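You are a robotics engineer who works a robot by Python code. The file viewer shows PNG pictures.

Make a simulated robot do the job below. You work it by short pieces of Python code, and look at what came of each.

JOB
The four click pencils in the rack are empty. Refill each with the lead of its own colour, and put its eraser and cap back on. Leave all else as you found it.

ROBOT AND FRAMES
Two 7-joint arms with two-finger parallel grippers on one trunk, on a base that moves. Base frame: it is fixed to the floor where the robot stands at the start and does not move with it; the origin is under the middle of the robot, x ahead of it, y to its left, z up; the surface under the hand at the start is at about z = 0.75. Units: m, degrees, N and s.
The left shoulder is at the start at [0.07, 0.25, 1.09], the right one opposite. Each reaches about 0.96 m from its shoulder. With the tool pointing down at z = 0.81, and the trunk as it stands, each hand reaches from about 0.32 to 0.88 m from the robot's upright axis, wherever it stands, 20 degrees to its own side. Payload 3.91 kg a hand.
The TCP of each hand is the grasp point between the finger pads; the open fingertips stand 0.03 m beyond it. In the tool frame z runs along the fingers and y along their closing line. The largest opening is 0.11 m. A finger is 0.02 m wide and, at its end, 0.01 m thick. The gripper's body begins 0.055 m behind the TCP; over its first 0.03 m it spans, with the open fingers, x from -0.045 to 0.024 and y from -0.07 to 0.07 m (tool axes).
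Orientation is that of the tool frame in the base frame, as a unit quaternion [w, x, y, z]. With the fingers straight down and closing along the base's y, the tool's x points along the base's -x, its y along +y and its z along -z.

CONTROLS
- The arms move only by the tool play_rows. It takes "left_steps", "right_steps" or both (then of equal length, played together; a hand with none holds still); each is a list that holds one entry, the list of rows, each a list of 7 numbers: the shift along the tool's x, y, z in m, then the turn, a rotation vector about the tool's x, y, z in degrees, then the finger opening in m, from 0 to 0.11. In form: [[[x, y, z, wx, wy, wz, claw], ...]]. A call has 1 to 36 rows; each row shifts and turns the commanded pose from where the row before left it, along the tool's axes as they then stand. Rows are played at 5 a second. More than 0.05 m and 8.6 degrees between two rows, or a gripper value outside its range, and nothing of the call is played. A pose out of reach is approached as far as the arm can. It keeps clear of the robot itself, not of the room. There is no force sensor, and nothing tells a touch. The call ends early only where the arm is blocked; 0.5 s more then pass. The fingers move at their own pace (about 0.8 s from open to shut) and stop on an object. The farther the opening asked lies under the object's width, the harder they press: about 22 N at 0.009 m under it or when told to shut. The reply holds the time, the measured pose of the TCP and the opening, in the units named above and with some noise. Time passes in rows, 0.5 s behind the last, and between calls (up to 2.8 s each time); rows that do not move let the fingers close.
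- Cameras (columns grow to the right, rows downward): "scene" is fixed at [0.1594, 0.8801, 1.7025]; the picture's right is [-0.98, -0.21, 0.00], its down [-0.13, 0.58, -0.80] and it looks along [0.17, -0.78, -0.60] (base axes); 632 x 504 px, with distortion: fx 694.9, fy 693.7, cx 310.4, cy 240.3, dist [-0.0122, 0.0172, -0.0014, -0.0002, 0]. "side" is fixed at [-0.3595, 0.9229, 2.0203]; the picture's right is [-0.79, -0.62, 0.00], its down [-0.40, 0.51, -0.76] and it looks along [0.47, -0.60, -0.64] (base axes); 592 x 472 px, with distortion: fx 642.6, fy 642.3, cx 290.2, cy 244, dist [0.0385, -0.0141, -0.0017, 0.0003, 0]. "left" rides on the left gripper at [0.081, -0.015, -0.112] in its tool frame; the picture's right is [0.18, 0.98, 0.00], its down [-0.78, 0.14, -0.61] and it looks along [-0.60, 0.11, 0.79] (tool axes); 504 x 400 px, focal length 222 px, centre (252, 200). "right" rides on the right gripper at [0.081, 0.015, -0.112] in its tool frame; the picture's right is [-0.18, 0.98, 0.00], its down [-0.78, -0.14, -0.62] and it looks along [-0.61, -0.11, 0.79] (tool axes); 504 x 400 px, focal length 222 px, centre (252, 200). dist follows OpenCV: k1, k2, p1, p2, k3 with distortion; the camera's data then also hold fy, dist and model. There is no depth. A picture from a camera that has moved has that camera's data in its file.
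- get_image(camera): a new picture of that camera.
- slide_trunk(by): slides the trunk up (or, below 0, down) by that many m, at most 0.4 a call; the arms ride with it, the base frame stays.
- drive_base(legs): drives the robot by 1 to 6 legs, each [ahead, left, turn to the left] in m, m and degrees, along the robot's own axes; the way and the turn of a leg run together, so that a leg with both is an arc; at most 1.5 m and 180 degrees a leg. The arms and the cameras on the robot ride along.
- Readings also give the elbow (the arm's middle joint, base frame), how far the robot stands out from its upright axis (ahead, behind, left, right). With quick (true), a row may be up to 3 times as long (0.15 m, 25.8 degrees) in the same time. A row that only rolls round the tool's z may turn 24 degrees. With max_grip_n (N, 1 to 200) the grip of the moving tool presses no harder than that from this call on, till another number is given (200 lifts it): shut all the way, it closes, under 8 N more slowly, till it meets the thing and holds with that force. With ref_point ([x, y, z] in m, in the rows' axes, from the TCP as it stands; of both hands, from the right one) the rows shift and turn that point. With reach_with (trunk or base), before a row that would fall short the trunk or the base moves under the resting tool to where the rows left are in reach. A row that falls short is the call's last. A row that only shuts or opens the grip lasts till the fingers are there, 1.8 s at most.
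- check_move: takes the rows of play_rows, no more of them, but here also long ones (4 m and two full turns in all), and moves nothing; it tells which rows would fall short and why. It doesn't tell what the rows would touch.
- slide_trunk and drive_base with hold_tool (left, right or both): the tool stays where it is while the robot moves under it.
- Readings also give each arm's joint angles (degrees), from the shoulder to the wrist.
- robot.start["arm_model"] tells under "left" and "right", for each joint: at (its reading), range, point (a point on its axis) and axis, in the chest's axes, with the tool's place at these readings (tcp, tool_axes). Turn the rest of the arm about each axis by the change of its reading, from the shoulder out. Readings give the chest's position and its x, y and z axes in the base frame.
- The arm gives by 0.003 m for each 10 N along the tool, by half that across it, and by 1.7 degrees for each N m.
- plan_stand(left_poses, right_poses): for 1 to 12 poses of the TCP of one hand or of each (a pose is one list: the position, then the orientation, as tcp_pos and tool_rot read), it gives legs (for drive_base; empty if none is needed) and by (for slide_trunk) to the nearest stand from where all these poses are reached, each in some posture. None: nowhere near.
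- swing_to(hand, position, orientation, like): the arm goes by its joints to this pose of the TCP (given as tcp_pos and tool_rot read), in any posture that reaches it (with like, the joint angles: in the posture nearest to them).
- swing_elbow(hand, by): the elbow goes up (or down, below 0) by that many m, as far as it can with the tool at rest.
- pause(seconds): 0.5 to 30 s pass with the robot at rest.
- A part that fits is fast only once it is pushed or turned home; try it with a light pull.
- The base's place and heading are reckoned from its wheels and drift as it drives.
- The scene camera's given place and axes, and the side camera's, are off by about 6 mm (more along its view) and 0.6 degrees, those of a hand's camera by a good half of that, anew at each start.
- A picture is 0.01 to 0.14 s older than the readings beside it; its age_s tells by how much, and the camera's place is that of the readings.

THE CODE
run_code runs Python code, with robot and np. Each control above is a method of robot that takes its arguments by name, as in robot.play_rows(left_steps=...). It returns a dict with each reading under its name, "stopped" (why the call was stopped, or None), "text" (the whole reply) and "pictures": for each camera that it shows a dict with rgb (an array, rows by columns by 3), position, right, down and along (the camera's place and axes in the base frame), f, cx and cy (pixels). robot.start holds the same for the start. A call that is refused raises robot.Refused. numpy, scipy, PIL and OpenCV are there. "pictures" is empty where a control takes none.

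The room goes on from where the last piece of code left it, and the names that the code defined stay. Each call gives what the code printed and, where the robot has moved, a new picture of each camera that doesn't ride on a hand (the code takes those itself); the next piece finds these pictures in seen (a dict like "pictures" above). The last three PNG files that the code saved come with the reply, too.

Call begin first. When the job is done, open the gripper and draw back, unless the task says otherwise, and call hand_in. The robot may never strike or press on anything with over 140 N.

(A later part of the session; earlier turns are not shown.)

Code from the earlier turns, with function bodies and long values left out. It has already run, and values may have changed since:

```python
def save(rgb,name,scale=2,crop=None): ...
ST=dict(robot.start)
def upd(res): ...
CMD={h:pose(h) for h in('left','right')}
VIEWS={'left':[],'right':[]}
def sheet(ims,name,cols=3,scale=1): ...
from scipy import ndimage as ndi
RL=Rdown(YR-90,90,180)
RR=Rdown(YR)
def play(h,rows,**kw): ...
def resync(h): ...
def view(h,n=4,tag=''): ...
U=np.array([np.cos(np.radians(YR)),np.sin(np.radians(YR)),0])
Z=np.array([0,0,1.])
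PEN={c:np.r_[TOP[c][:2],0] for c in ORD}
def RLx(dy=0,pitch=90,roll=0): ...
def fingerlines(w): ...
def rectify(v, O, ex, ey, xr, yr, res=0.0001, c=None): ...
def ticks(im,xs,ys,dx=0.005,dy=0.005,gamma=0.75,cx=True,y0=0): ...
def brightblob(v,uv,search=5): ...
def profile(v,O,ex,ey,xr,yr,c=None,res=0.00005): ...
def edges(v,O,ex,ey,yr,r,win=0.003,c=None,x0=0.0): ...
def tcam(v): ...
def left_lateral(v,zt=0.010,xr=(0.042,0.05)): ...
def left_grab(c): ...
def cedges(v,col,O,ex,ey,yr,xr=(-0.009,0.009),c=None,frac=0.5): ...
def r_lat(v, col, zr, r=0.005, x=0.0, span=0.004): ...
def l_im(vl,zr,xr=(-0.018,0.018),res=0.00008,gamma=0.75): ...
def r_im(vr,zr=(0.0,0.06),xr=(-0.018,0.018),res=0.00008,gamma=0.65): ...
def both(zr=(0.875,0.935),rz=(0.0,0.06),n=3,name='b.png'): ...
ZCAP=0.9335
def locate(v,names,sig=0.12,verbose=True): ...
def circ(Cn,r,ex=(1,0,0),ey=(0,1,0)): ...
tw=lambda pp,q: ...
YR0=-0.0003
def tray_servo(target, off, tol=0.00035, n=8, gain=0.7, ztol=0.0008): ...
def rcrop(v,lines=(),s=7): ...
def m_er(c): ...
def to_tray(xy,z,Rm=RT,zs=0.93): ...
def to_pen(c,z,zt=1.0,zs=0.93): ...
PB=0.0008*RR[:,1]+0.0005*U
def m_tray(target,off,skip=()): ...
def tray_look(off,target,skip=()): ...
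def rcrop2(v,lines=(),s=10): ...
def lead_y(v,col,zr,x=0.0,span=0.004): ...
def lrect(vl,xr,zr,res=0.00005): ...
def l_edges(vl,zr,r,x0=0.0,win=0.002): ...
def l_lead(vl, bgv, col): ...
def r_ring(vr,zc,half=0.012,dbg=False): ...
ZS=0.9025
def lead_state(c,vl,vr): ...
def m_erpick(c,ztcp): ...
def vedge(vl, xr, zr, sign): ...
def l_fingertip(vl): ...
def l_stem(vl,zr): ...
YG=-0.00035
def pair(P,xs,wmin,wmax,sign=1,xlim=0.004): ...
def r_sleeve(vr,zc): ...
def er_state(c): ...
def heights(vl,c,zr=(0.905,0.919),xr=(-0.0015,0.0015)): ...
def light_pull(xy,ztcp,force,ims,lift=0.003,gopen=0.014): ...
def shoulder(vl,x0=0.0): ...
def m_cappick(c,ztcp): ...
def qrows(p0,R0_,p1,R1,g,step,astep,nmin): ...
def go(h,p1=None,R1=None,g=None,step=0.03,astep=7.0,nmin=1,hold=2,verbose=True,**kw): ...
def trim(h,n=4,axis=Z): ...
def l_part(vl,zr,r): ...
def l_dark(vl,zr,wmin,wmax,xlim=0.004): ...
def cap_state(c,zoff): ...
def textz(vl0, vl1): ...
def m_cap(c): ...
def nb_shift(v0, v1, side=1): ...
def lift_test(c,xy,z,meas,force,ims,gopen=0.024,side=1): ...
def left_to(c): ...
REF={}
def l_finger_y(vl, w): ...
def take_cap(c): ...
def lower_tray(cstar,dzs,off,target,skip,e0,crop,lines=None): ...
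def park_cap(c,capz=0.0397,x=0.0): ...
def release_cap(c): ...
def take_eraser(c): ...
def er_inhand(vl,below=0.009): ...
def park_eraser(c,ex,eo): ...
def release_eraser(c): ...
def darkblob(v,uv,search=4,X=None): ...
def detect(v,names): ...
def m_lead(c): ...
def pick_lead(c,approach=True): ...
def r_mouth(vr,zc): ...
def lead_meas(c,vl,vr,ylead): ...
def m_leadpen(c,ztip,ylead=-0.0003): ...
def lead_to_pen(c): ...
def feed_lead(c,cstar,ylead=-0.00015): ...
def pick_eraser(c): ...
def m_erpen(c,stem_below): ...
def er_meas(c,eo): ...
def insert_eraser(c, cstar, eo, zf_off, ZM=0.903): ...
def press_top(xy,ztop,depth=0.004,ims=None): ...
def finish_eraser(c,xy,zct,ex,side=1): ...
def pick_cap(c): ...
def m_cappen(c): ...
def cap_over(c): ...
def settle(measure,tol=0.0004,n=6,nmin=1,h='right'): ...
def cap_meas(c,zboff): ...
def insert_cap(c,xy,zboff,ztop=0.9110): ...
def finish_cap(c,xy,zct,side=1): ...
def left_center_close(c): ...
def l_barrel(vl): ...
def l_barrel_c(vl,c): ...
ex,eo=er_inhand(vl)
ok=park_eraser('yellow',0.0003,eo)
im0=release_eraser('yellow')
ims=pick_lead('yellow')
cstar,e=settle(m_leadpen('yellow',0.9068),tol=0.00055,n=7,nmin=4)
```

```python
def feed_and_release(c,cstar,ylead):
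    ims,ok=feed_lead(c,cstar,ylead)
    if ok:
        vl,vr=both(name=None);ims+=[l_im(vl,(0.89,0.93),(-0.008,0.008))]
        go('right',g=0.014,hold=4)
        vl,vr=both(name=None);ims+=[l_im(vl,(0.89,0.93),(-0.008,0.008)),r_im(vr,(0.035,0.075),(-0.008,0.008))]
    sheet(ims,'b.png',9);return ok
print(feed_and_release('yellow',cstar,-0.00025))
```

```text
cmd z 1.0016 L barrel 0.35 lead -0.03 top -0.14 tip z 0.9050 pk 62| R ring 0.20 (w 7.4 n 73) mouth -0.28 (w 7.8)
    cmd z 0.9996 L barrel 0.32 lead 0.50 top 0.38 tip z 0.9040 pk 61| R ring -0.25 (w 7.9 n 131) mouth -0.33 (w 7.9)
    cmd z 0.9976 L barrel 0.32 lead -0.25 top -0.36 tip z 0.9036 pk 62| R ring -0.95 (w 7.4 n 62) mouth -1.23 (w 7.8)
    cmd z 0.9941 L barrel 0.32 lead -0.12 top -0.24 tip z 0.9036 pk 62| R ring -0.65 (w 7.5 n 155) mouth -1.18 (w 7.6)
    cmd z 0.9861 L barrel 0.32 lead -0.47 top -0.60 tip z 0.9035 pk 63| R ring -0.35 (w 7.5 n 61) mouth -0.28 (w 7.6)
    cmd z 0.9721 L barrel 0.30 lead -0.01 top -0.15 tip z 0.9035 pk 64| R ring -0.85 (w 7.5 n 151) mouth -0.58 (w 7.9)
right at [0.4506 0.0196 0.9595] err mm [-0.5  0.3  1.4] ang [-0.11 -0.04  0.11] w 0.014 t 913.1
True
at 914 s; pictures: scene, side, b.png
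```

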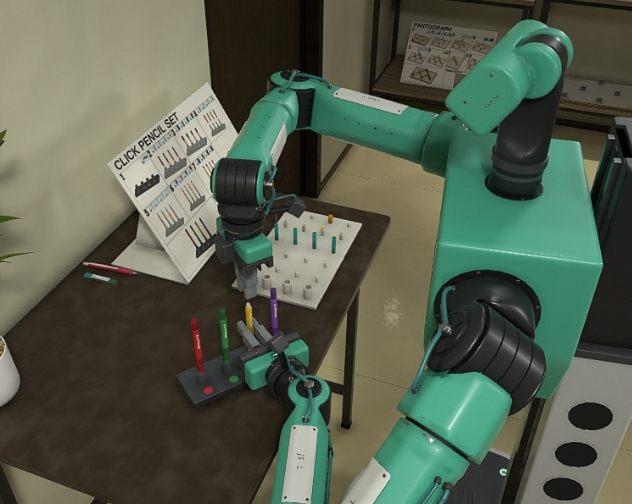

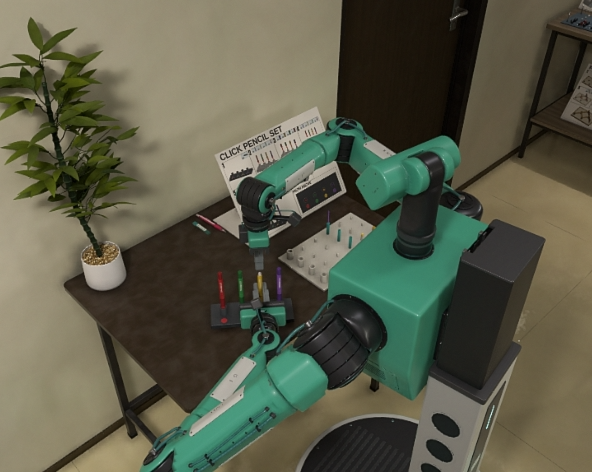

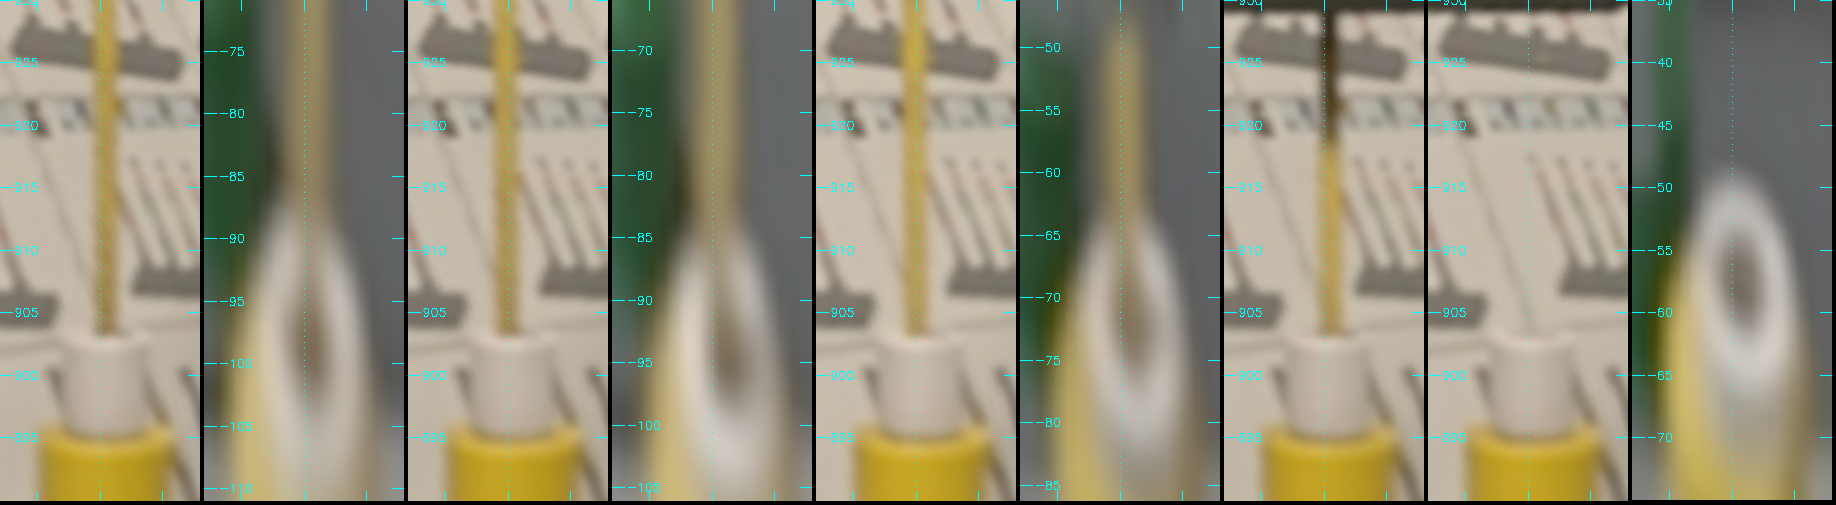

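```python
def eraser_over(c):
    ims=pick_eraser(c)
    to_pen(c,0.958);trim('right',4)
    go('right',np.r_[REF[c+'_xy'][:2],0.953],RR,hold=2)
    vl,vr=both(name=None,n=4);ex,eo=er_inhand(vl,0.0085)
    f=m_erpen(c,eo)
    cstar,e=settle(f,tol=0.0005,n=6,nmin=4)
    vl,vr=both(name=None,n=4)
    sheet(ims+[l_im(vl,(0.885,0.935),(-0.012,0.016)),r_im(vr,(0.025,0.075),(-0.012,0.012))],'b.png',5)
    return cstar,ex,eo,np.mean(f.zf[-3:])
cstar,ex,eo,zfo=eraser_over('yellow');print(zfo)
```

```text
right at [ 0.4054 -0.4047  0.8217] err mm [ 1.1 -0.7 -0.4] ang [0.09 0.07 0.12] w 0.0159 t 923.6
  at 3 [-1.16  0.05 15.55] read z 0.8217 cmd z 0.8221
right at [ 0.4059 -0.4046  0.8059] err mm [ 0.8 -0.6 -0.7] ang [0.09 0.07 0.37] w 0.0159 t 925.4
    model -0.35 seen [ 0.35  6.14 -0.2   5.3 ] 3
   err mm [ 0.39  0.08 -0.3 ]
right at [ 0.4059 -0.4047  0.8057] err mm [ 0.8 -0.7 -0.9] ang [0.17 0.15 0.37] w 0.0052 t 928.2
right at [0.4511 0.0196 0.958 ] err mm [ 0.6 -0.5 -0. ] ang [-0.15  0.06  0.01] w 0.0052 t 940.0
 trim right [ 0.4 -0.3 -0.8] [-0.15  0.06  0.01]
right at [0.4489 0.0186 0.9529] err mm [-1.4  0.1 -0.1] ang [-0.15  0.06  0.01] w 0.0052 t 944.4
stem y 1.92 w 3.1 finger 1.31 (w 20.2) sticks out 8.4
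    L barrel 0.35 stem 1.92 (w 3.1) finger 0.9247 cmd 0.9530| R sleeve -1.28 (w 7.4) barrel [-0.31 11.29 -0.68 10.35]
   err mm [1.77 0.44 0.  ]
    L barrel 0.35 stem -0.23 (w 3.0) finger 0.9249 cmd 0.9530| R sleeve -0.53 (w 7.6) barrel [-0.09 11.68 -0.45 10.3 ]
   err mm [-0.29 -0.53 -0.  ]
    L barrel 0.35 stem 0.32 (w 3.2) finger 0.9250 cmd 0.9530| R sleeve -0.45 (w 7.5) barrel [ 0.37 11.34 -0.08 10.55]
   err mm [ 0.05 -0.09 -0.  ]
    L barrel 0.35 stem 0.02 (w 3.1) finger 0.9256 cmd 0.9530| R sleeve -0.40 (w 7.5) barrel [ 0.32 11.38  0.12 10.25]
   err mm [-0.2  -0.26 -0.  ]
-0.027843866759937108
at 949 s; pictures: scene, side, b.png
```

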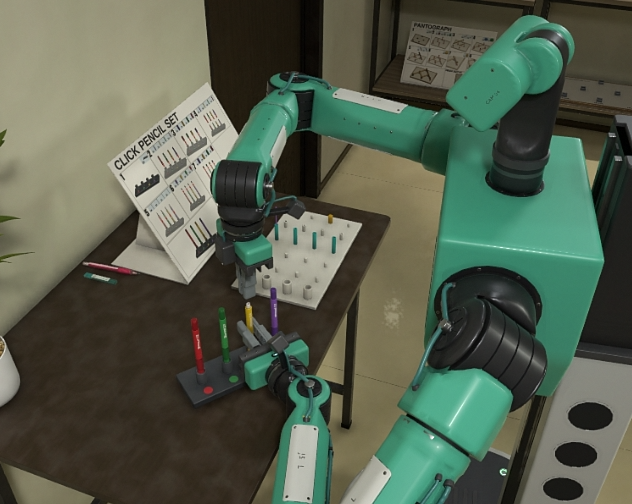

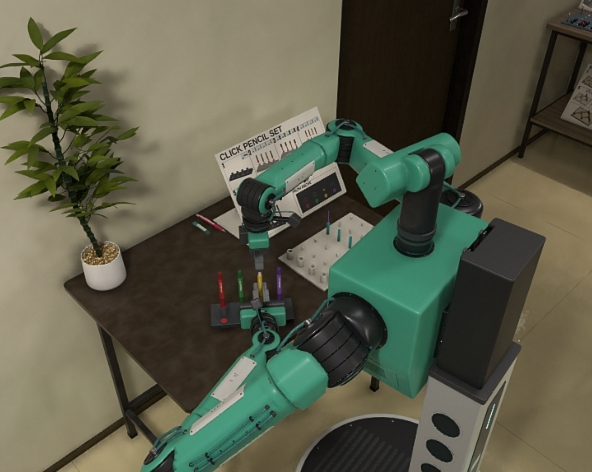

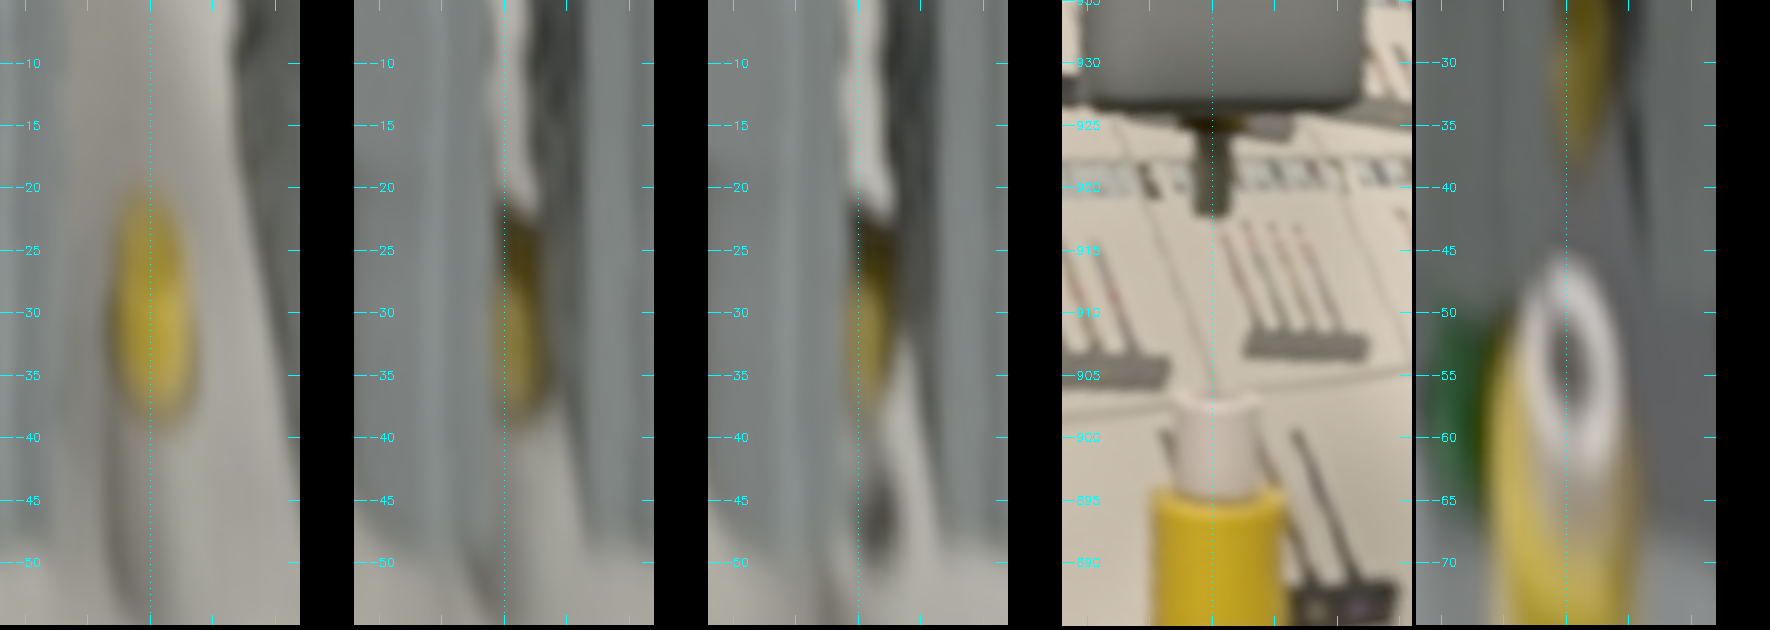

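```python
BB=0.0005
def er_meas(c,eo):
    vl,vr=both(name=None,n=3)
    ys=l_barrel(vl);zf=l_fingertip(vl)
    lo=max(0.9043,zf-eo+0.001);hi=min(zf-0.0025,max(lo+0.001,zf-eo+0.0045))
    yl,wl=l_stem(vl,(lo,hi)) if hi>lo+0.0004 else (ys,0)
    zc=CMD['right'][0][2]-ZS;z0=max(0.060,zc+0.02);mb=r_lat(vr,c,(z0,z0+0.008),r=0.0053);yb=(0.3*mb[0]+0.7*mb[2])*1e-3-BB
    print('  cmd %.4f finger %.4f (%.1f) dU %.2f (w %.1f) dA %.2f w %s'%(CMD['right'][0][2],zf,(zf-CMD['right'][0][2])*1e3,(yl-ys)*1e3,wl*1e3,(yb-YG)*1e3,ST['right_gripper_width']),mb)
    return vl,vr,zf,yl-ys,yb-YG
ims,ok,xy,zct=insert_eraser('yellow',cstar,eo,zfo-0.0003,0.9034)
sheet(ims,'b.png',4);print(ok,zct)
```

```text
cmd 0.9419 finger 0.9137 (-28.2) dU 0.53 (w 2.9) dA -0.37 w 0.0052 [ 0.09 11.36 -0.35 10.6 ]
  cmd 0.9411 finger 0.9125 (-28.6) dU -0.30 (w 2.9) dA -0.20 w 0.0052 [ 0.2  11.44 -0.15 10.5 ]
  cmd 0.9393 finger 0.9104 (-28.9) dU -0.47 (w 3.0) dA -0.76 w 0.0052 [-0.29 11.81 -0.75 10.7 ]
  cmd 0.9377 finger 0.9097 (-28.0) dU -0.35 (w 3.0) dA -0.08 w 0.0052 [ 0.29 11.56 -0.03 10.75]
  cmd 0.9359 finger 0.9036 (-32.3) dU 0.00 (w 0.0) dA -0.37 w 0.0052 [ 0.05 11.55 -0.33 10.75]
True 0.9399459482864027
at 955 s; pictures: scene, side, b.png
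```

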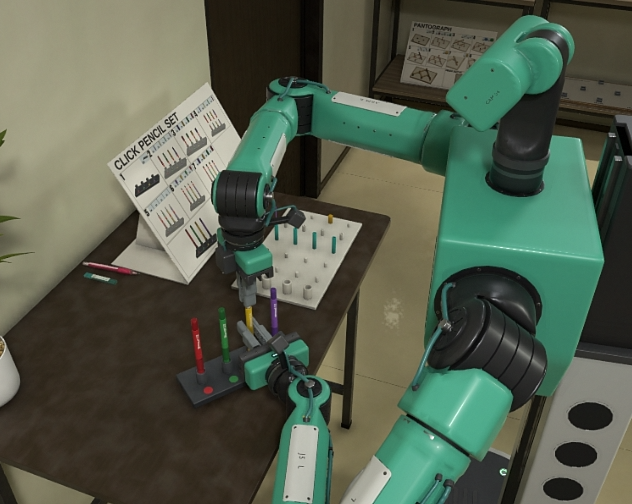

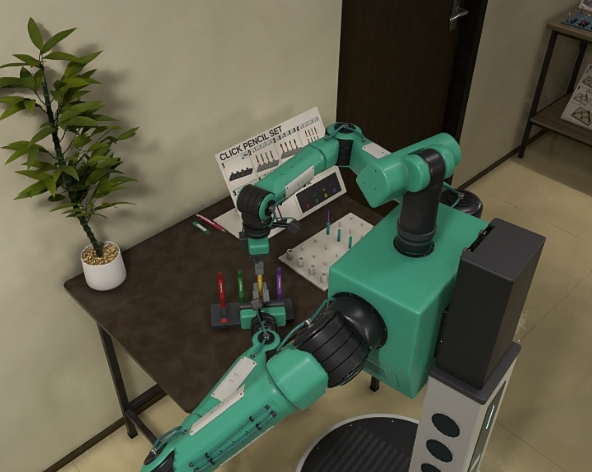

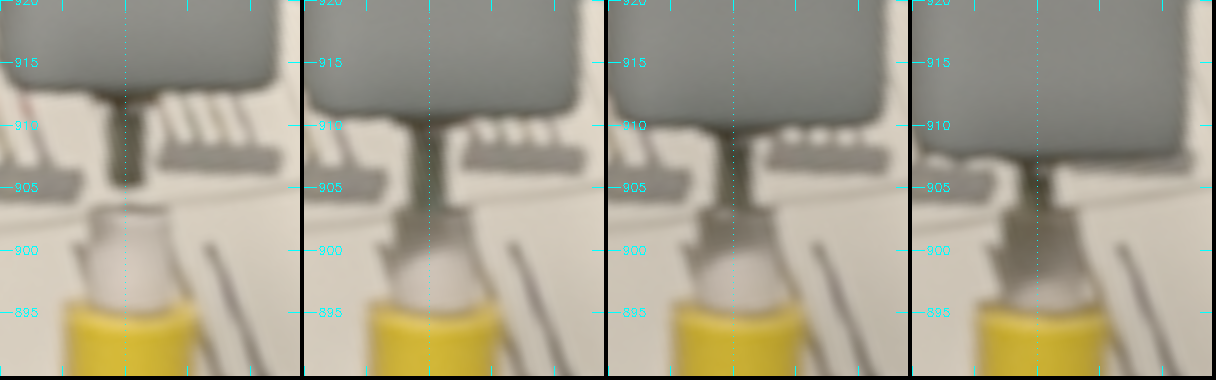

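```python
rose=finish_eraser('yellow',xy,zct,ex);print(rose)
```

```text
seated (np.float64(911.33), np.float64(895.16), np.float64(16.16)) was (np.float64(911.36), np.float64(895.02), np.float64(16.34))
freed (np.float64(910.9), np.float64(894.56), np.float64(16.34)) 0.0001999999999999317
odd fingertip -0.02789875467884595
  press: free offset -30.0, cmd 0.9371 finger 0.9103 lag 3.2
    [2.1  5.6  2.05 6.2 ]
   err mm [-1.66  1.7   0.  ]
    [0.39 5.87 0.37 6.05]
   err mm [-0.47  0.49  0.  ]
    [-0.89  5.14 -0.85  5.2 ]
   err mm [ 0.4  -0.41 -0.  ]
    [-0.57  5.42 -0.18  6.15]
   err mm [ 0.05 -0.05 -0.  ]
right at [0.4494 0.0205 0.9361] err mm [-0.6  1.2  0.6] ang [0.   0.   0.01] w 0.0055 t 976.6
pencil rose (np.float64(2.5), np.float64(-0.1), 0.99) finger rose -0.0 neighbour (np.float64(0.0), np.float64(0.0))
after test (np.float64(910.28), np.float64(893.95), np.float64(16.33)) 0.0008249999999999288
2.5
at 982 s; pictures: scene, side, b.png
```

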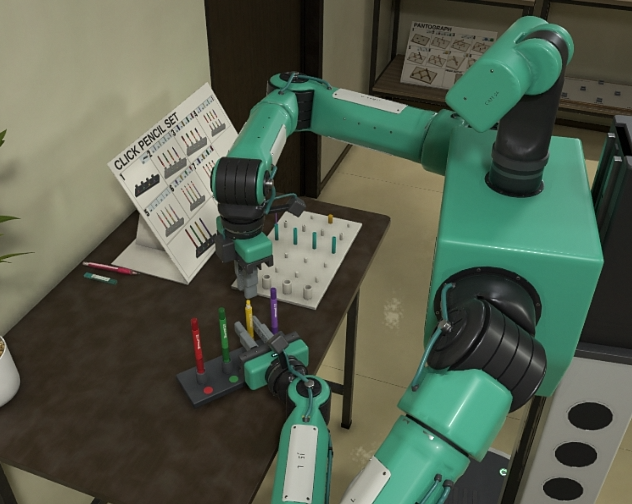

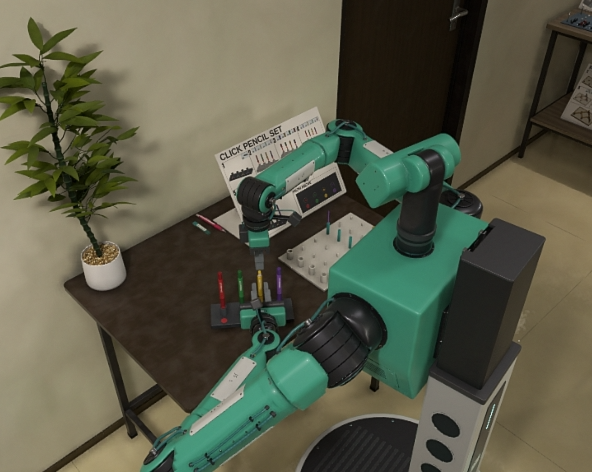

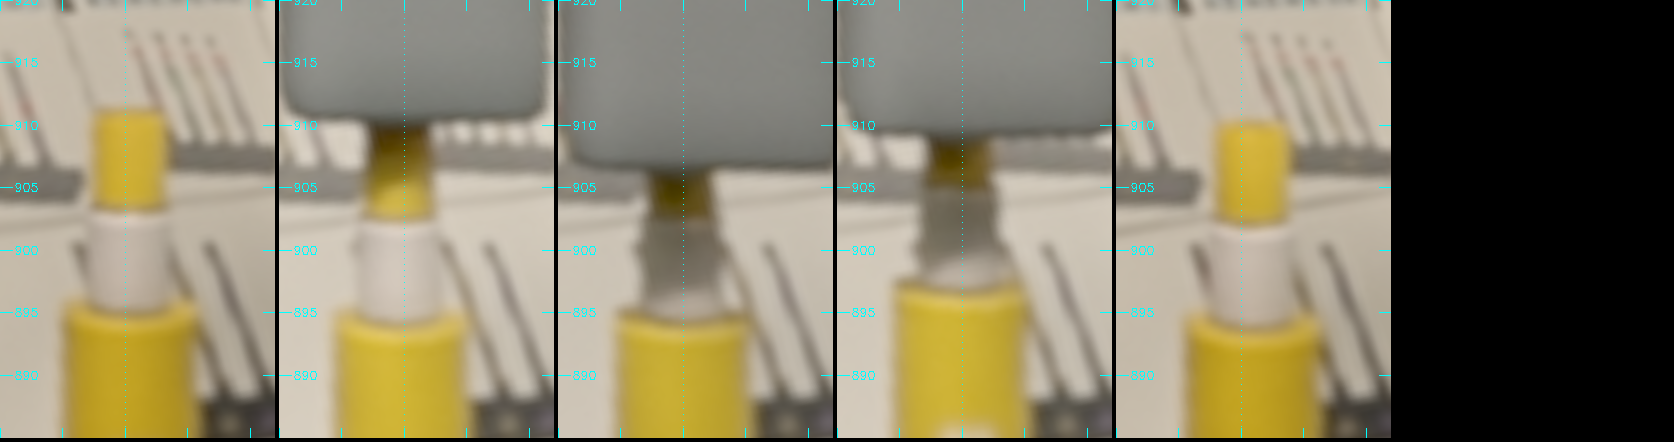

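```python
import inspect
def press_top(xy,ztop,depth=0.004,ims=None):
    go('right',np.r_[xy[:2],max(CMD['right'][0][2],ztop+0.03+0.008)],step=0.006,hold=0,verbose=False)
    go('right',g=0.0,hold=3,verbose=False,max_grip_n=15)
    go('right',np.r_[xy[:2],ztop+0.03+0.003],step=0.004,hold=2,verbose=False)
    vl=view('left',3);zf=l_fingertip(vl);off=zf-CMD['right'][0][2]
    if abs(off+0.0295)>0.0027:print('odd fingertip',off);off=-0.0295
    zc=ztop-off
    go('right',np.r_[xy[:2],zc-depth],step=0.001,hold=3,verbose=False)
    vl=view('left',3)
    im,xs,zs=lrect(vl,(-0.0075,-0.006),(ztop-0.0025,ztop+0.003));P=im.mean(1);G=np.linalg.norm(ndi.gaussian_filter1d(P,5,axis=0,order=1),axis=1);zf2=zs[G.argmax()]
    print('  press: free offset %.1f, cmd %.4f finger %.4f lag %.1f'%(off*1e3,CMD['right'][0][2],zf2,(zf2-CMD['right'][0][2]-off)*1e3))
    if ims is not None:ims.append(l_im(vl,(0.885,0.92),(-0.010,0.012),gamma=0.6))
    go('right',np.r_[xy[:2],zc+0.002],step=0.002,hold=0,verbose=False)
    go('right',np.r_[xy[:2],zc+0.018],step=0.008,hold=2,verbose=False)
REF['yellow_pxy']=REF['yellow_pxy']+0.001*RR[:,1]
press_top(REF['yellow_pxy'],0.9101,0.0035)
cstar,zboff,vl=cap_over('yellow');h=heights(vl,'yellow',(0.906,0.914));print(cstar,zboff,h)
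```

```text
press: free offset -27.4, cmd 0.9340 finger 0.9098 lag 3.1
right at [ 0.3973 -0.4569  0.8264] err mm [0.3 1.2 0.9] ang [-0.1   0.24  0.38] w 0.0221 t 997.3
  at 3 [-0.48 -1.08 27.79] read z 0.8264 cmd z 0.8255
right at [ 0.3977 -0.4582  0.7992] err mm [ 0.4 -0.9  1.5] ang [-0.1   0.24  0.38] w 0.0221 t 999.0
    model 0.48 seen [-0.49  9.72 -0.4   8.7 ] 3
   err mm [-0.08 -0.13 -0.25]
right at [ 0.3978 -0.4585  0.7989] err mm [ 0.5 -1.2  1.2] ang [ 0.33 -0.25  0.25] w 0.0104 t 1001.6
right at [0.45   0.0208 0.9656] err mm [-0.6  0.8 -0.4] ang [ 0.19 -0.17  0.11] w 0.0104 t 1011.9
 trim right [-0.1  0.1  0.4] [ 0.17 -0.18  0.11]
right at [0.4506 0.0178 0.9597] err mm [-0.  -0.9  1.7] ang [ 0.19 -0.17  0.11] w 0.0104 t 1016.3
    L barrel -0.25 cap 0.80 (w 10.0) bottom 0.9195 cmd 0.9580| R sleeve 0.55 (w 7.3) barrel [ 0.9  11.39  0.47 10.55]
   err mm [0.15 1.35 0.  ]
    L barrel -0.25 cap 0.02 (w 10.2) bottom 0.9197 cmd 0.9580| R sleeve 2.05 (w 6.2) barrel [-0.47 11.31 -0.6  10.4 ]
   err mm [-0.55  0.96  0.  ]
    L barrel -0.23 cap -0.60 (w 10.2) bottom 0.9200 cmd 0.9580| R sleeve 1.20 (w 6.2) barrel [-1.35 11.29 -1.35 10.3 ]
   err mm [-0.46 -0.07  0.  ]
    L barrel -0.25 cap 0.12 (w 10.3) bottom 0.9195 cmd 0.9580| R sleeve 1.25 (w 6.2) barrel [-0.93 11.6  -1.35 10.5 ]
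   err mm [0.06 0.48 0.  ]
[0.4503 0.0204 0.958 ] -0.03834918435450341 (np.float64(911.14), np.float64(894.77), np.float64(16.37))
at 1019 s; pictures: scene, side, b.png
```

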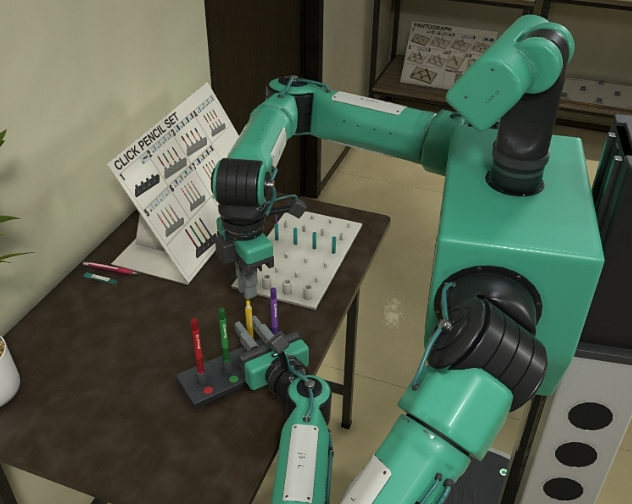

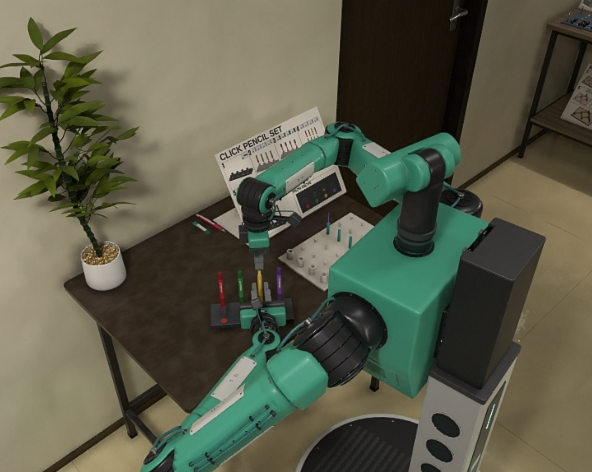

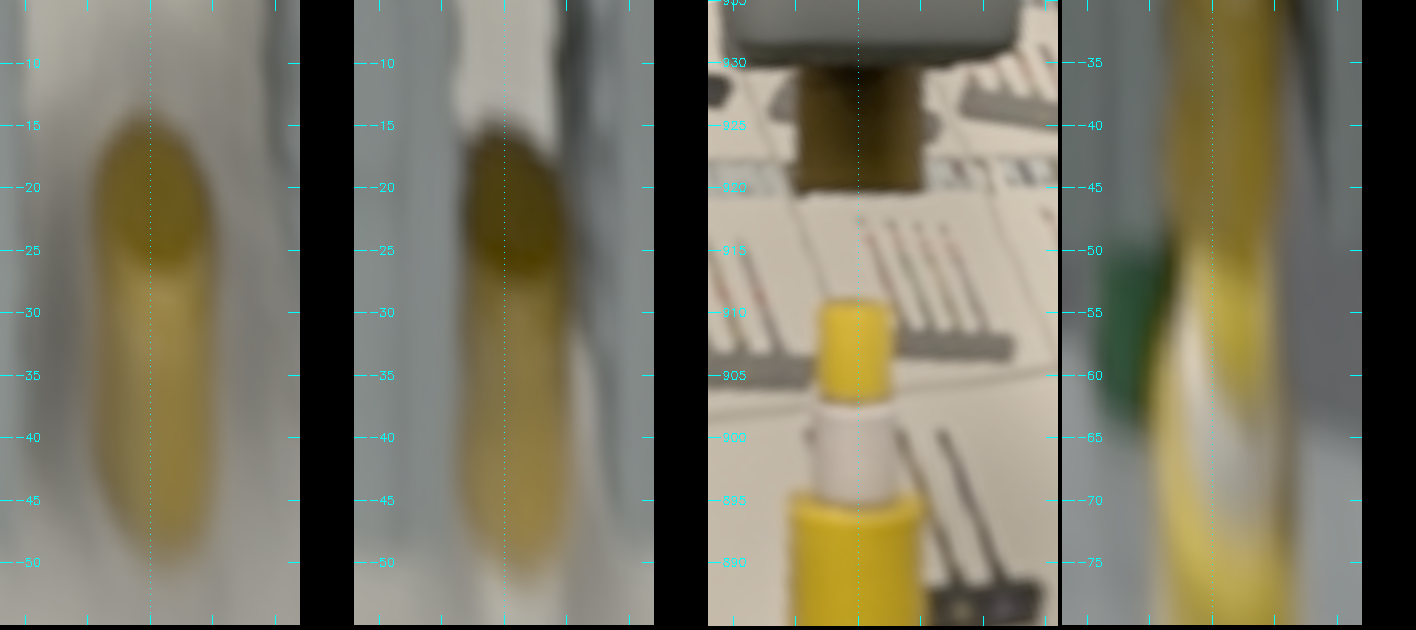

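```python
def cap_meas(c,zboff):
    vl,vr=both(name=None,n=3)
    ys=l_barrel(vl);zc=CMD['right'][0][2];zf=l_fingertip(vl)
    zb=zc+zboff
    im,xs,zs=lrect(vl,(-0.011,0.011),(zb+0.002,zb+0.006));yl,wl=pair(im.min(2).mean(0),xs,0.0093,0.0106,-1,0.004)
    z0=max(0.060,zc-0.884);mb=r_lat(vr,c,(z0,z0+0.008),r=0.0053);yb=(0.3*mb[0]+0.7*mb[2])*1e-3-BB/2
    # fingertip height from two strips, the higher reading being the finger's (print on the card only adds edges below it)
    im,xs,zs=lrect(vl,(0.007,0.0095),(zc-0.034,zc-0.025));G=np.linalg.norm(ndi.gaussian_filter1d(im.mean(1),5,axis=0,order=1),axis=1);zf2=zs[G.argmax()]
    print('  cmd %.4f finger %.4f %.4f (%.1f) dU %.2f (w %.1f) dA %.2f w %s'%(zc,zf,zf2,(max(zf,zf2)-zc)*1e3,(yl-ys)*1e3,wl*1e3,(yb-YG)*1e3,ST['right_gripper_width']))
    return vl,vr,max(zf,zf2),yl-ys,yb-YG
ims,ok,xy,zct=insert_cap('yellow',cstar-0.0009*RR[:,1],zboff,0.9111)
sheet(ims,'b.png',6);print(ok,zct)
```

```text
cmd 0.9519 finger 0.9232 0.9232 (-28.7) dU 0.15 (w 10.0) dA 0.93 w 0.0104
  cmd 0.9508 finger 0.9219 0.9219 (-28.9) dU -0.30 (w 10.0) dA 0.32 w 0.0104
  cmd 0.9474 finger 0.9184 0.9184 (-29.0) dU 0.10 (w 10.1) dA -0.65 w 0.0104
  cmd 0.9434 finger 0.9145 0.9145 (-28.9) dU -0.40 (w 9.9) dA -0.52 w 0.0104
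  cmd 0.9399 finger 0.9104 0.9104 (-29.5) dU -0.22 (w 9.9) dA -0.15 w 0.0104
  cmd 0.9379 finger 0.9037 0.9061 (-31.8) dU -0.27 (w 9.9) dA -0.17 w 0.0104
  cmd 0.9354 finger 0.9037 0.9053 (-30.1) dU 0.05 (w 10.0) dA -0.49 w 0.0104
True 0.9494491843545034
at 1027 s; pictures: scene, side, b.png
```

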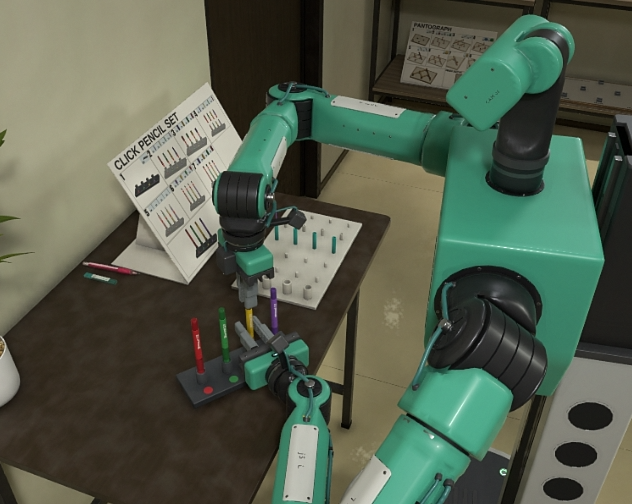

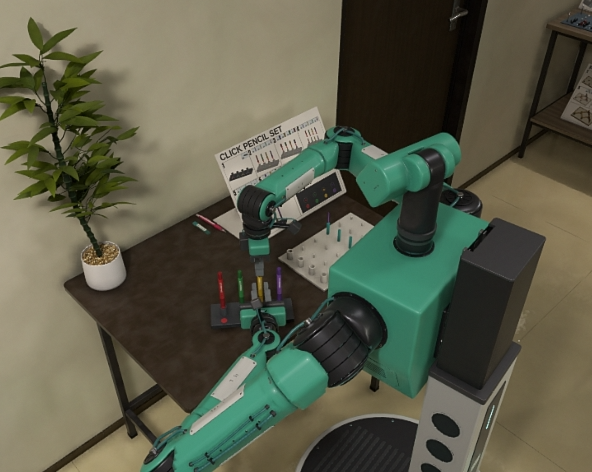

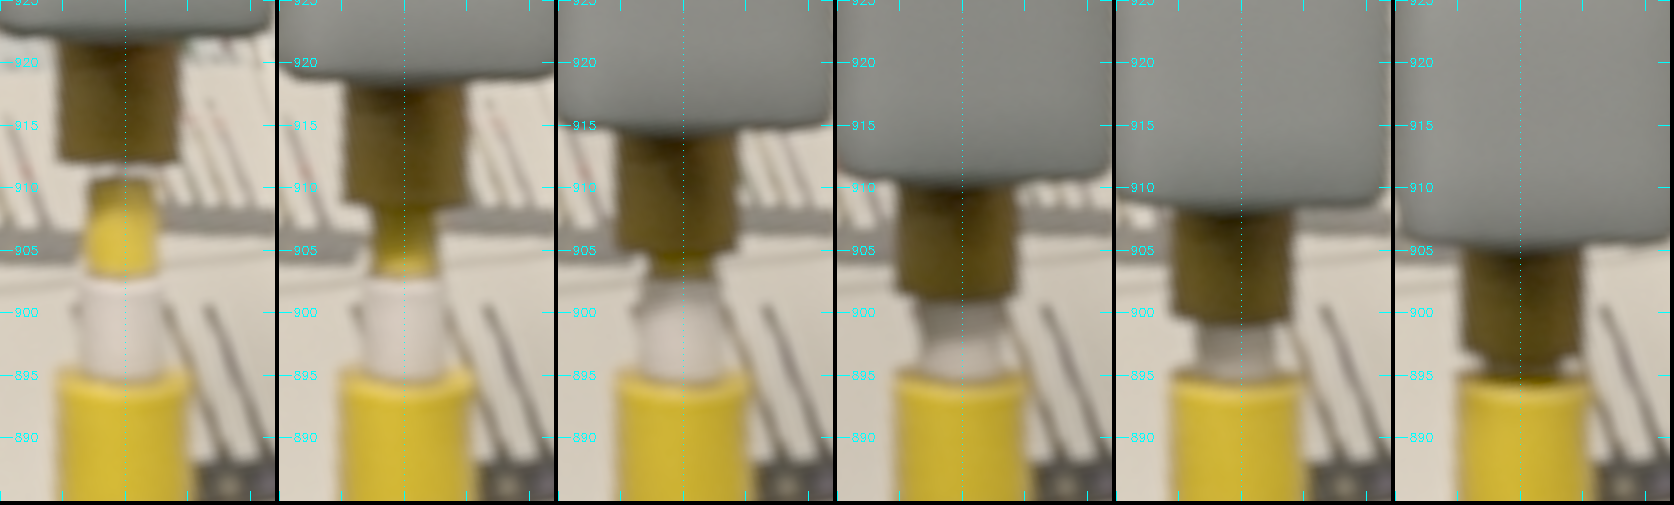

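```python
rose=finish_cap('yellow',xy,zct);print(rose)
```

```text
seated (np.float64(915.21), np.float64(894.08), np.float64(21.13)) was (np.float64(915.19), np.float64(894.32), np.float64(20.87))
  press: free offset -29.6, cmd 0.9394 finger 0.9145 lag 4.6
    [-0.83  9.26 -0.35 10.3 ]
   err mm [ 0.2  -0.21 -0.  ]
right at [0.4527 0.0197 0.9353] err mm [ 2.1 -0.   0.8] ang [-0.26  0.02  0.11] w 0.0105 t 1045.4
pencil rose (np.float64(1.8), np.float64(0.2), 0.99) finger rose -0.1 neighbour (np.float64(0.0), np.float64(0.0))
  press: free offset -28.6, cmd 0.9389 finger 0.9145 lag 4.2
after (np.float64(915.14), np.float64(893.95), np.float64(21.19)) -0.00017500000000006516
1.8
at 1059 s; pictures: scene, side, b.png
```

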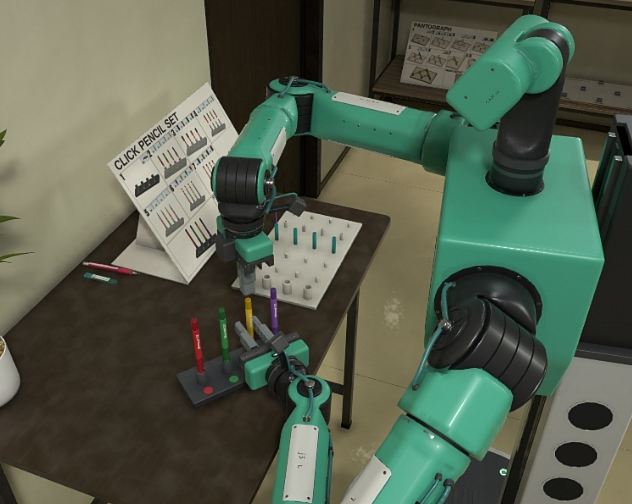

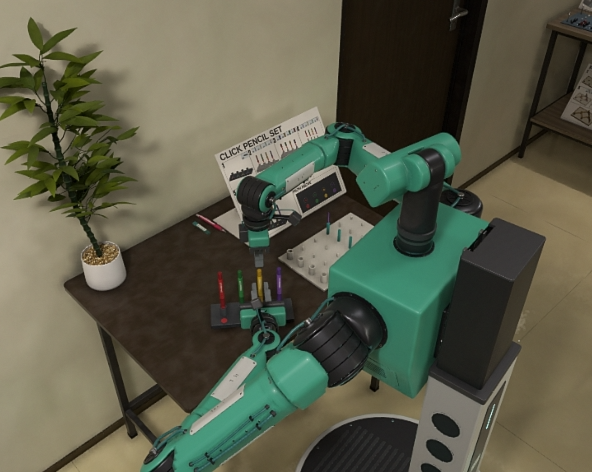

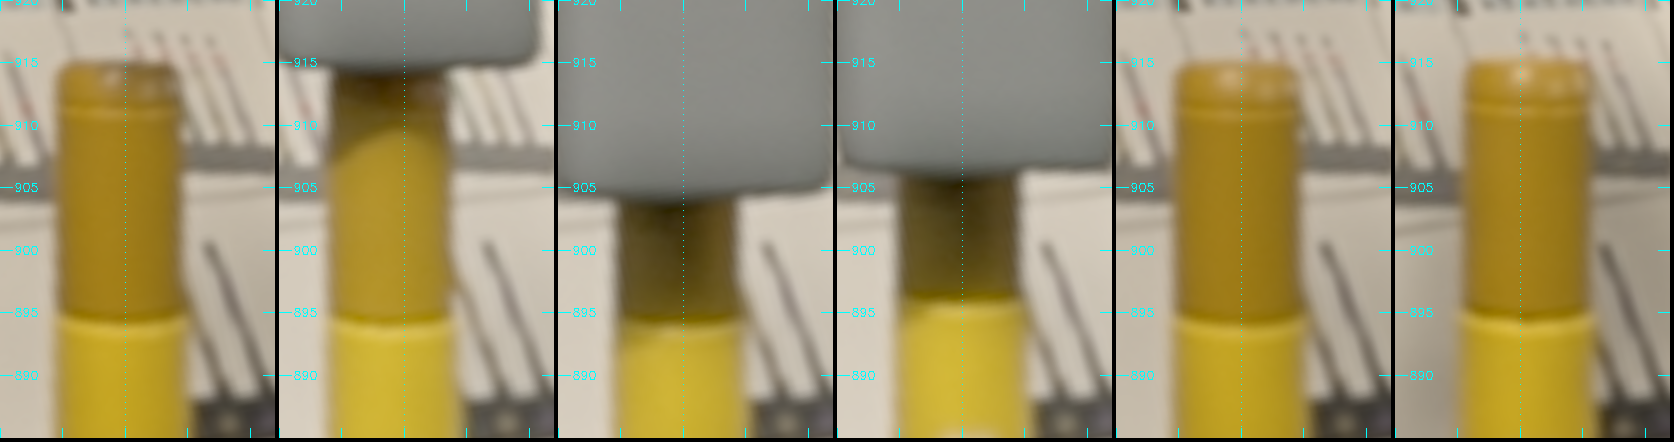

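```python
CUR='purple'
go('right',np.r_[CMD['right'][0][:2],1.0],g=0.026,hold=0,verbose=False)
REF['purple_cap']=left_to('purple')
print(heights(REF['purple_cap'],'purple',(0.909,0.92),(-0.003,-0.001)),l_barrel_c(REF['purple_cap'],'purple'))
save(REF['purple_cap']['rgb'],'l.png',3,(60,0,460,240))
print(ST['text'])
```

```text
left at [0.3741 0.0283 0.8429] err mm [0.7 0.9 0.9] ang [-0.03 -0.07 -0.07] w 0.0338 t 1063.0
 trim left [0.3 1.1 0.4] [-0.11 -0.06 -0.19]
left at [ 0.4085 -0.0098  0.8402] err mm [ 0.2 -1.4 -1.8] ang [-0.11 -0.04  0.01] w 0.0338 t 1068.3
[33.8, 40.8, -84.8, 132.4, -49.2, -42.0, -95.2] [0.2451, 0.5, 0.8372]
   barrel y -0.71 w 11.55
   err mm [ 0.58  0.56 -0.  ]
   barrel y -0.68 w 11.48
   err mm [ 0.56  0.54 -0.  ]
   barrel y -0.21 w 12.20
Traceback (most recent call last):
  File "code59", line 15, in left_to
    return left_center_close(c)
  File "code75", line 7, in left_center_close
    settle(f,tol=0.0004,n=7,h='left')
    ~~~~~~^^^^^^^^^^^^^^^^^^^^^^^^^^^
  File "code73", line 5, in settle
    e=measure();c_=CMD[h][0]+e;print('   err mm',(e*1000).round(2))
  File "code75", line 5, in f
    v=view('left',3);y,w=left_lateral(v);print('   barrel y %.2f w %.2f'%(y*1e3,w*1e3));assert 0.0095<w<0.0118
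                                                                                               ^^^^^^^^^^^^^^^
AssertionError
at 1071 s; pictures: scene, side
```

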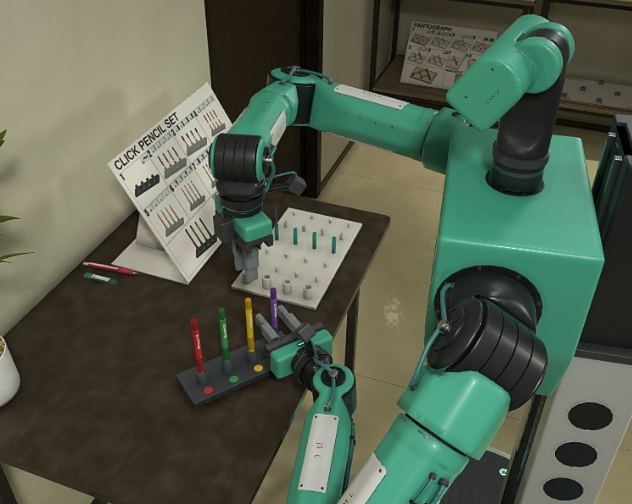

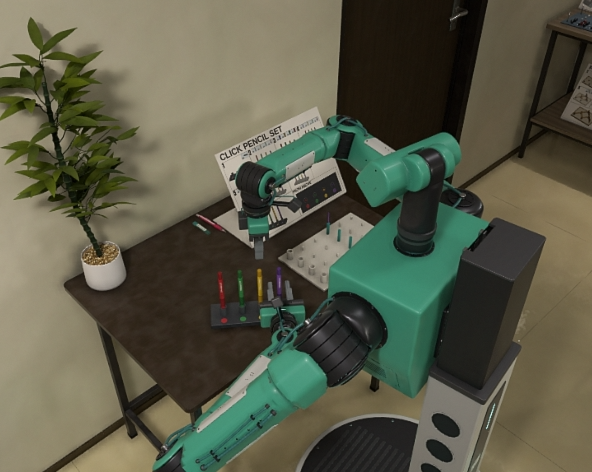

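```python
for v in VIEWS['left'][-3:]:print(l_barrel_c(v,'purple'))
v=view('left',4)
sheet([l_im(v,(0.865,0.92))],'l.png',1)
upd(robot.pause(seconds=0.5))
```

```text
(np.float64(-0.00012500000000006516), np.float64(0.010249999999999938))
(np.float64(-0.00012500000000006516), np.float64(0.010249999999999938))
(np.float64(0.0008499999999999298), np.float64(0.00999999999999994))
at 1071 s; pictures: scene, side, l.png
```

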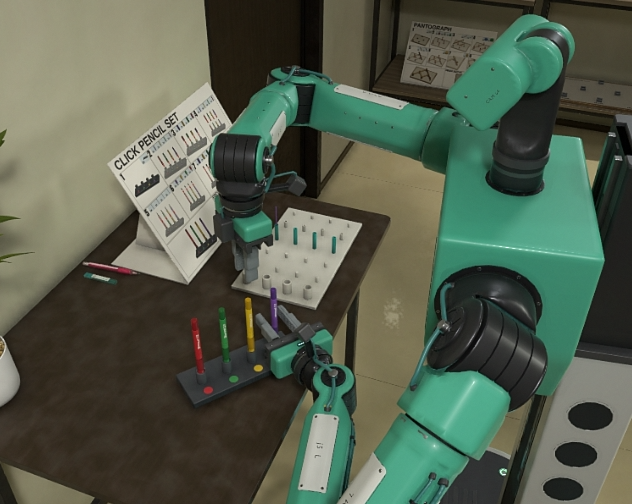

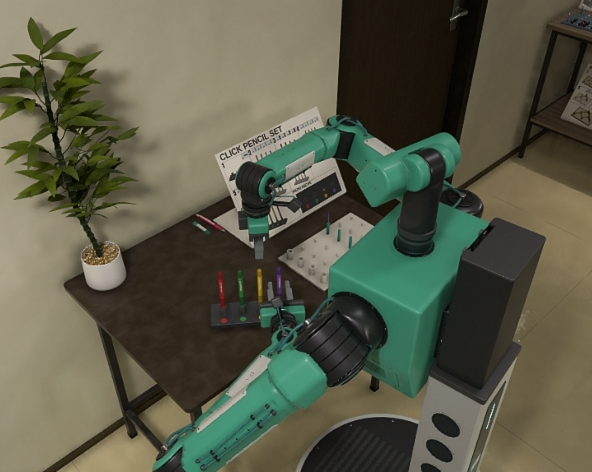

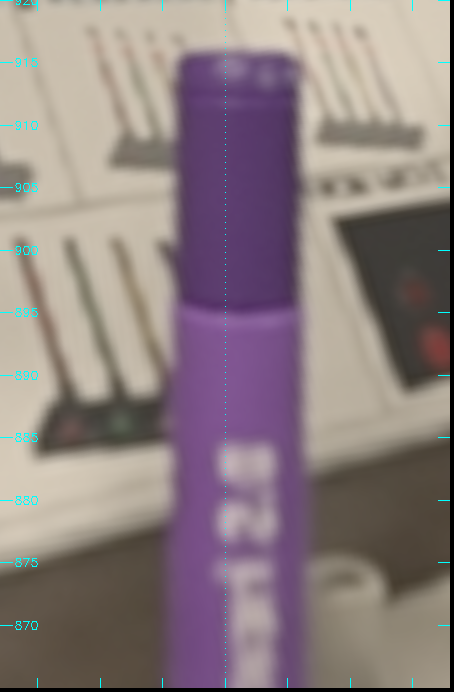

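```python
go('left',CMD['left'][0]+0.001*Z+0.0003*RL[:,1],hold=2)
def f():
    v=view('left',3);y,w=l_barrel_c(v,'purple');print('   barrel',y,w);return (y-0.00045)*RL[:,1]
settle(f,tol=0.0004,n=6,h='left')
go('left',g=0.0,hold=8,max_grip_n=15);assert 0.0100<ST['left_gripper_width']<0.0113
REF['purple_cap']=view('left',4)
print(heights(REF['purple_cap'],'purple',(0.909,0.92),(-0.003,-0.001)),l_barrel_c(REF['purple_cap'],'purple'))
def take_cap(c):
    go('right',PEN[c]+PB+0.99*Z,RR,g=0.026,hold=1,verbose=False)
    trim('right',4)
    go('right',PEN[c]+0.95*Z,RR,step=0.015,hold=1,verbose=False)
    go('right',PEN[c]+ZCAP*Z,RR,step=0.006,hold=2)
    def f():
        vl,vr=both(name=None);m=r_lat(vr,c,(0.016,0.026));yf,wf=l_finger_y(vl,0.026);yb=l_barrel(vl)
        print('   ',m,'finger %.2f w %.1f barrel %.2f'%(yf*1e3,wf*1e3,yb*1e3))
        du=(yf-yb) if abs(wf-0.0198)<0.001 else 0
        return ((m[0]+m[2])/2*1e-3-YR0)*RR[:,1]+du*U
    cst,e=settle(f,tol=0.0005,n=6)
    go('right',g=0.0,hold=8,max_grip_n=15)
    assert 0.0095<ST['right_gripper_width']<0.0108
    vl,vr=both(name=None);ims=[l_im(vl,(0.885,0.935),(-0.012,0.016))]
    go('right',np.r_[cst[:2],ZCAP+0.006],step=0.001,hold=2,verbose=False)
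    vl,vr=both(name=None);ims+=[l_im(vl,(0.885,0.935),(-0.012,0.016))]
    yf,wf=l_finger_y(vl,0.0102);zf=l_fingertip(vl);yc,wc=l_dark(vl,(zf-0.006,zf-0.002),0.0093,0.0106);print('cap x in hand',(yc-yf)*1e3,wf,wc)
    go('right',np.r_[cst[:2],ZCAP+0.024],step=0.002,hold=3)
    vl,vr=both(name=None,n=4);ims+=[l_im(vl,(0.885,0.935),(-0.012,0.016)),r_im(vr,(0.015,0.075),(-0.014,0.014),0.000096)]
    REF[c+'_er']=vl;REF[c+'_xy']=cst.copy()
    sheet(ims,'b.png',4)
    return vl,vr
vl,vr=take_cap('purple')
print(heights(vl,'purple',(0.906,0.914)),l_fingertip(vl),vedge(vl,(-0.002,0.002),(0.914,0.924),1))
```

```text
left at [ 0.4078 -0.009   0.8436] err mm [-1.  -1.1  0.6] ang [-0.   -0.   -0.25] w 0.0338 t 1072.1
   barrel 0.00029999999999993313 0.010299999999999938
   err mm [ 0.11  0.1  -0.  ]
left at [ 0.4075 -0.0085  0.8435] err mm [-1.3 -0.6  0.5] ang [ 0.09 -0.21 -0.25] w 0.0107 t 1074.9
(np.float64(914.44), np.float64(893.57), np.float64(20.87)) (np.float64(-0.00012500000000006603), np.float64(0.010149999999999939))
 trim right [-0.4  0.4  0.7] [0.   0.   0.01]
right at [ 0.4156 -0.0168  0.9331] err mm [ 0.3 -1.2 -0.4] ang [0.   0.   0.01] w 0.026 t 1082.3
    [-0.8   9.64 -0.73 10.15] finger -0.10 w 19.9 barrel -0.38
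   err mm [ 0.52 -0.14  0.  ]
    [-0.27  9.7  -0.38 10.15] finger -0.02 w 19.8 barrel -0.38
   err mm [0.27 0.23 0.  ]
right at [ 0.4157 -0.0167  0.9327] err mm [ 0.  -1.  -0.8] ang [ 0.34 -0.23  0.11] w 0.0102 t 1087.5
cap x in hand 0.11299275945242902 0.01998576025744225 0.00979999999999994
right at [ 0.4165 -0.0165  0.9579] err mm [ 0.7 -1.   0.4] ang [ 0.19 -0.17  0.01] w 0.0102 t 1092.8
(np.float64(910.48), np.float64(894.23), np.float64(16.25)) 0.9276833622882537 0.9188155969890969
at 1094 s; pictures: scene, side, b.png
```

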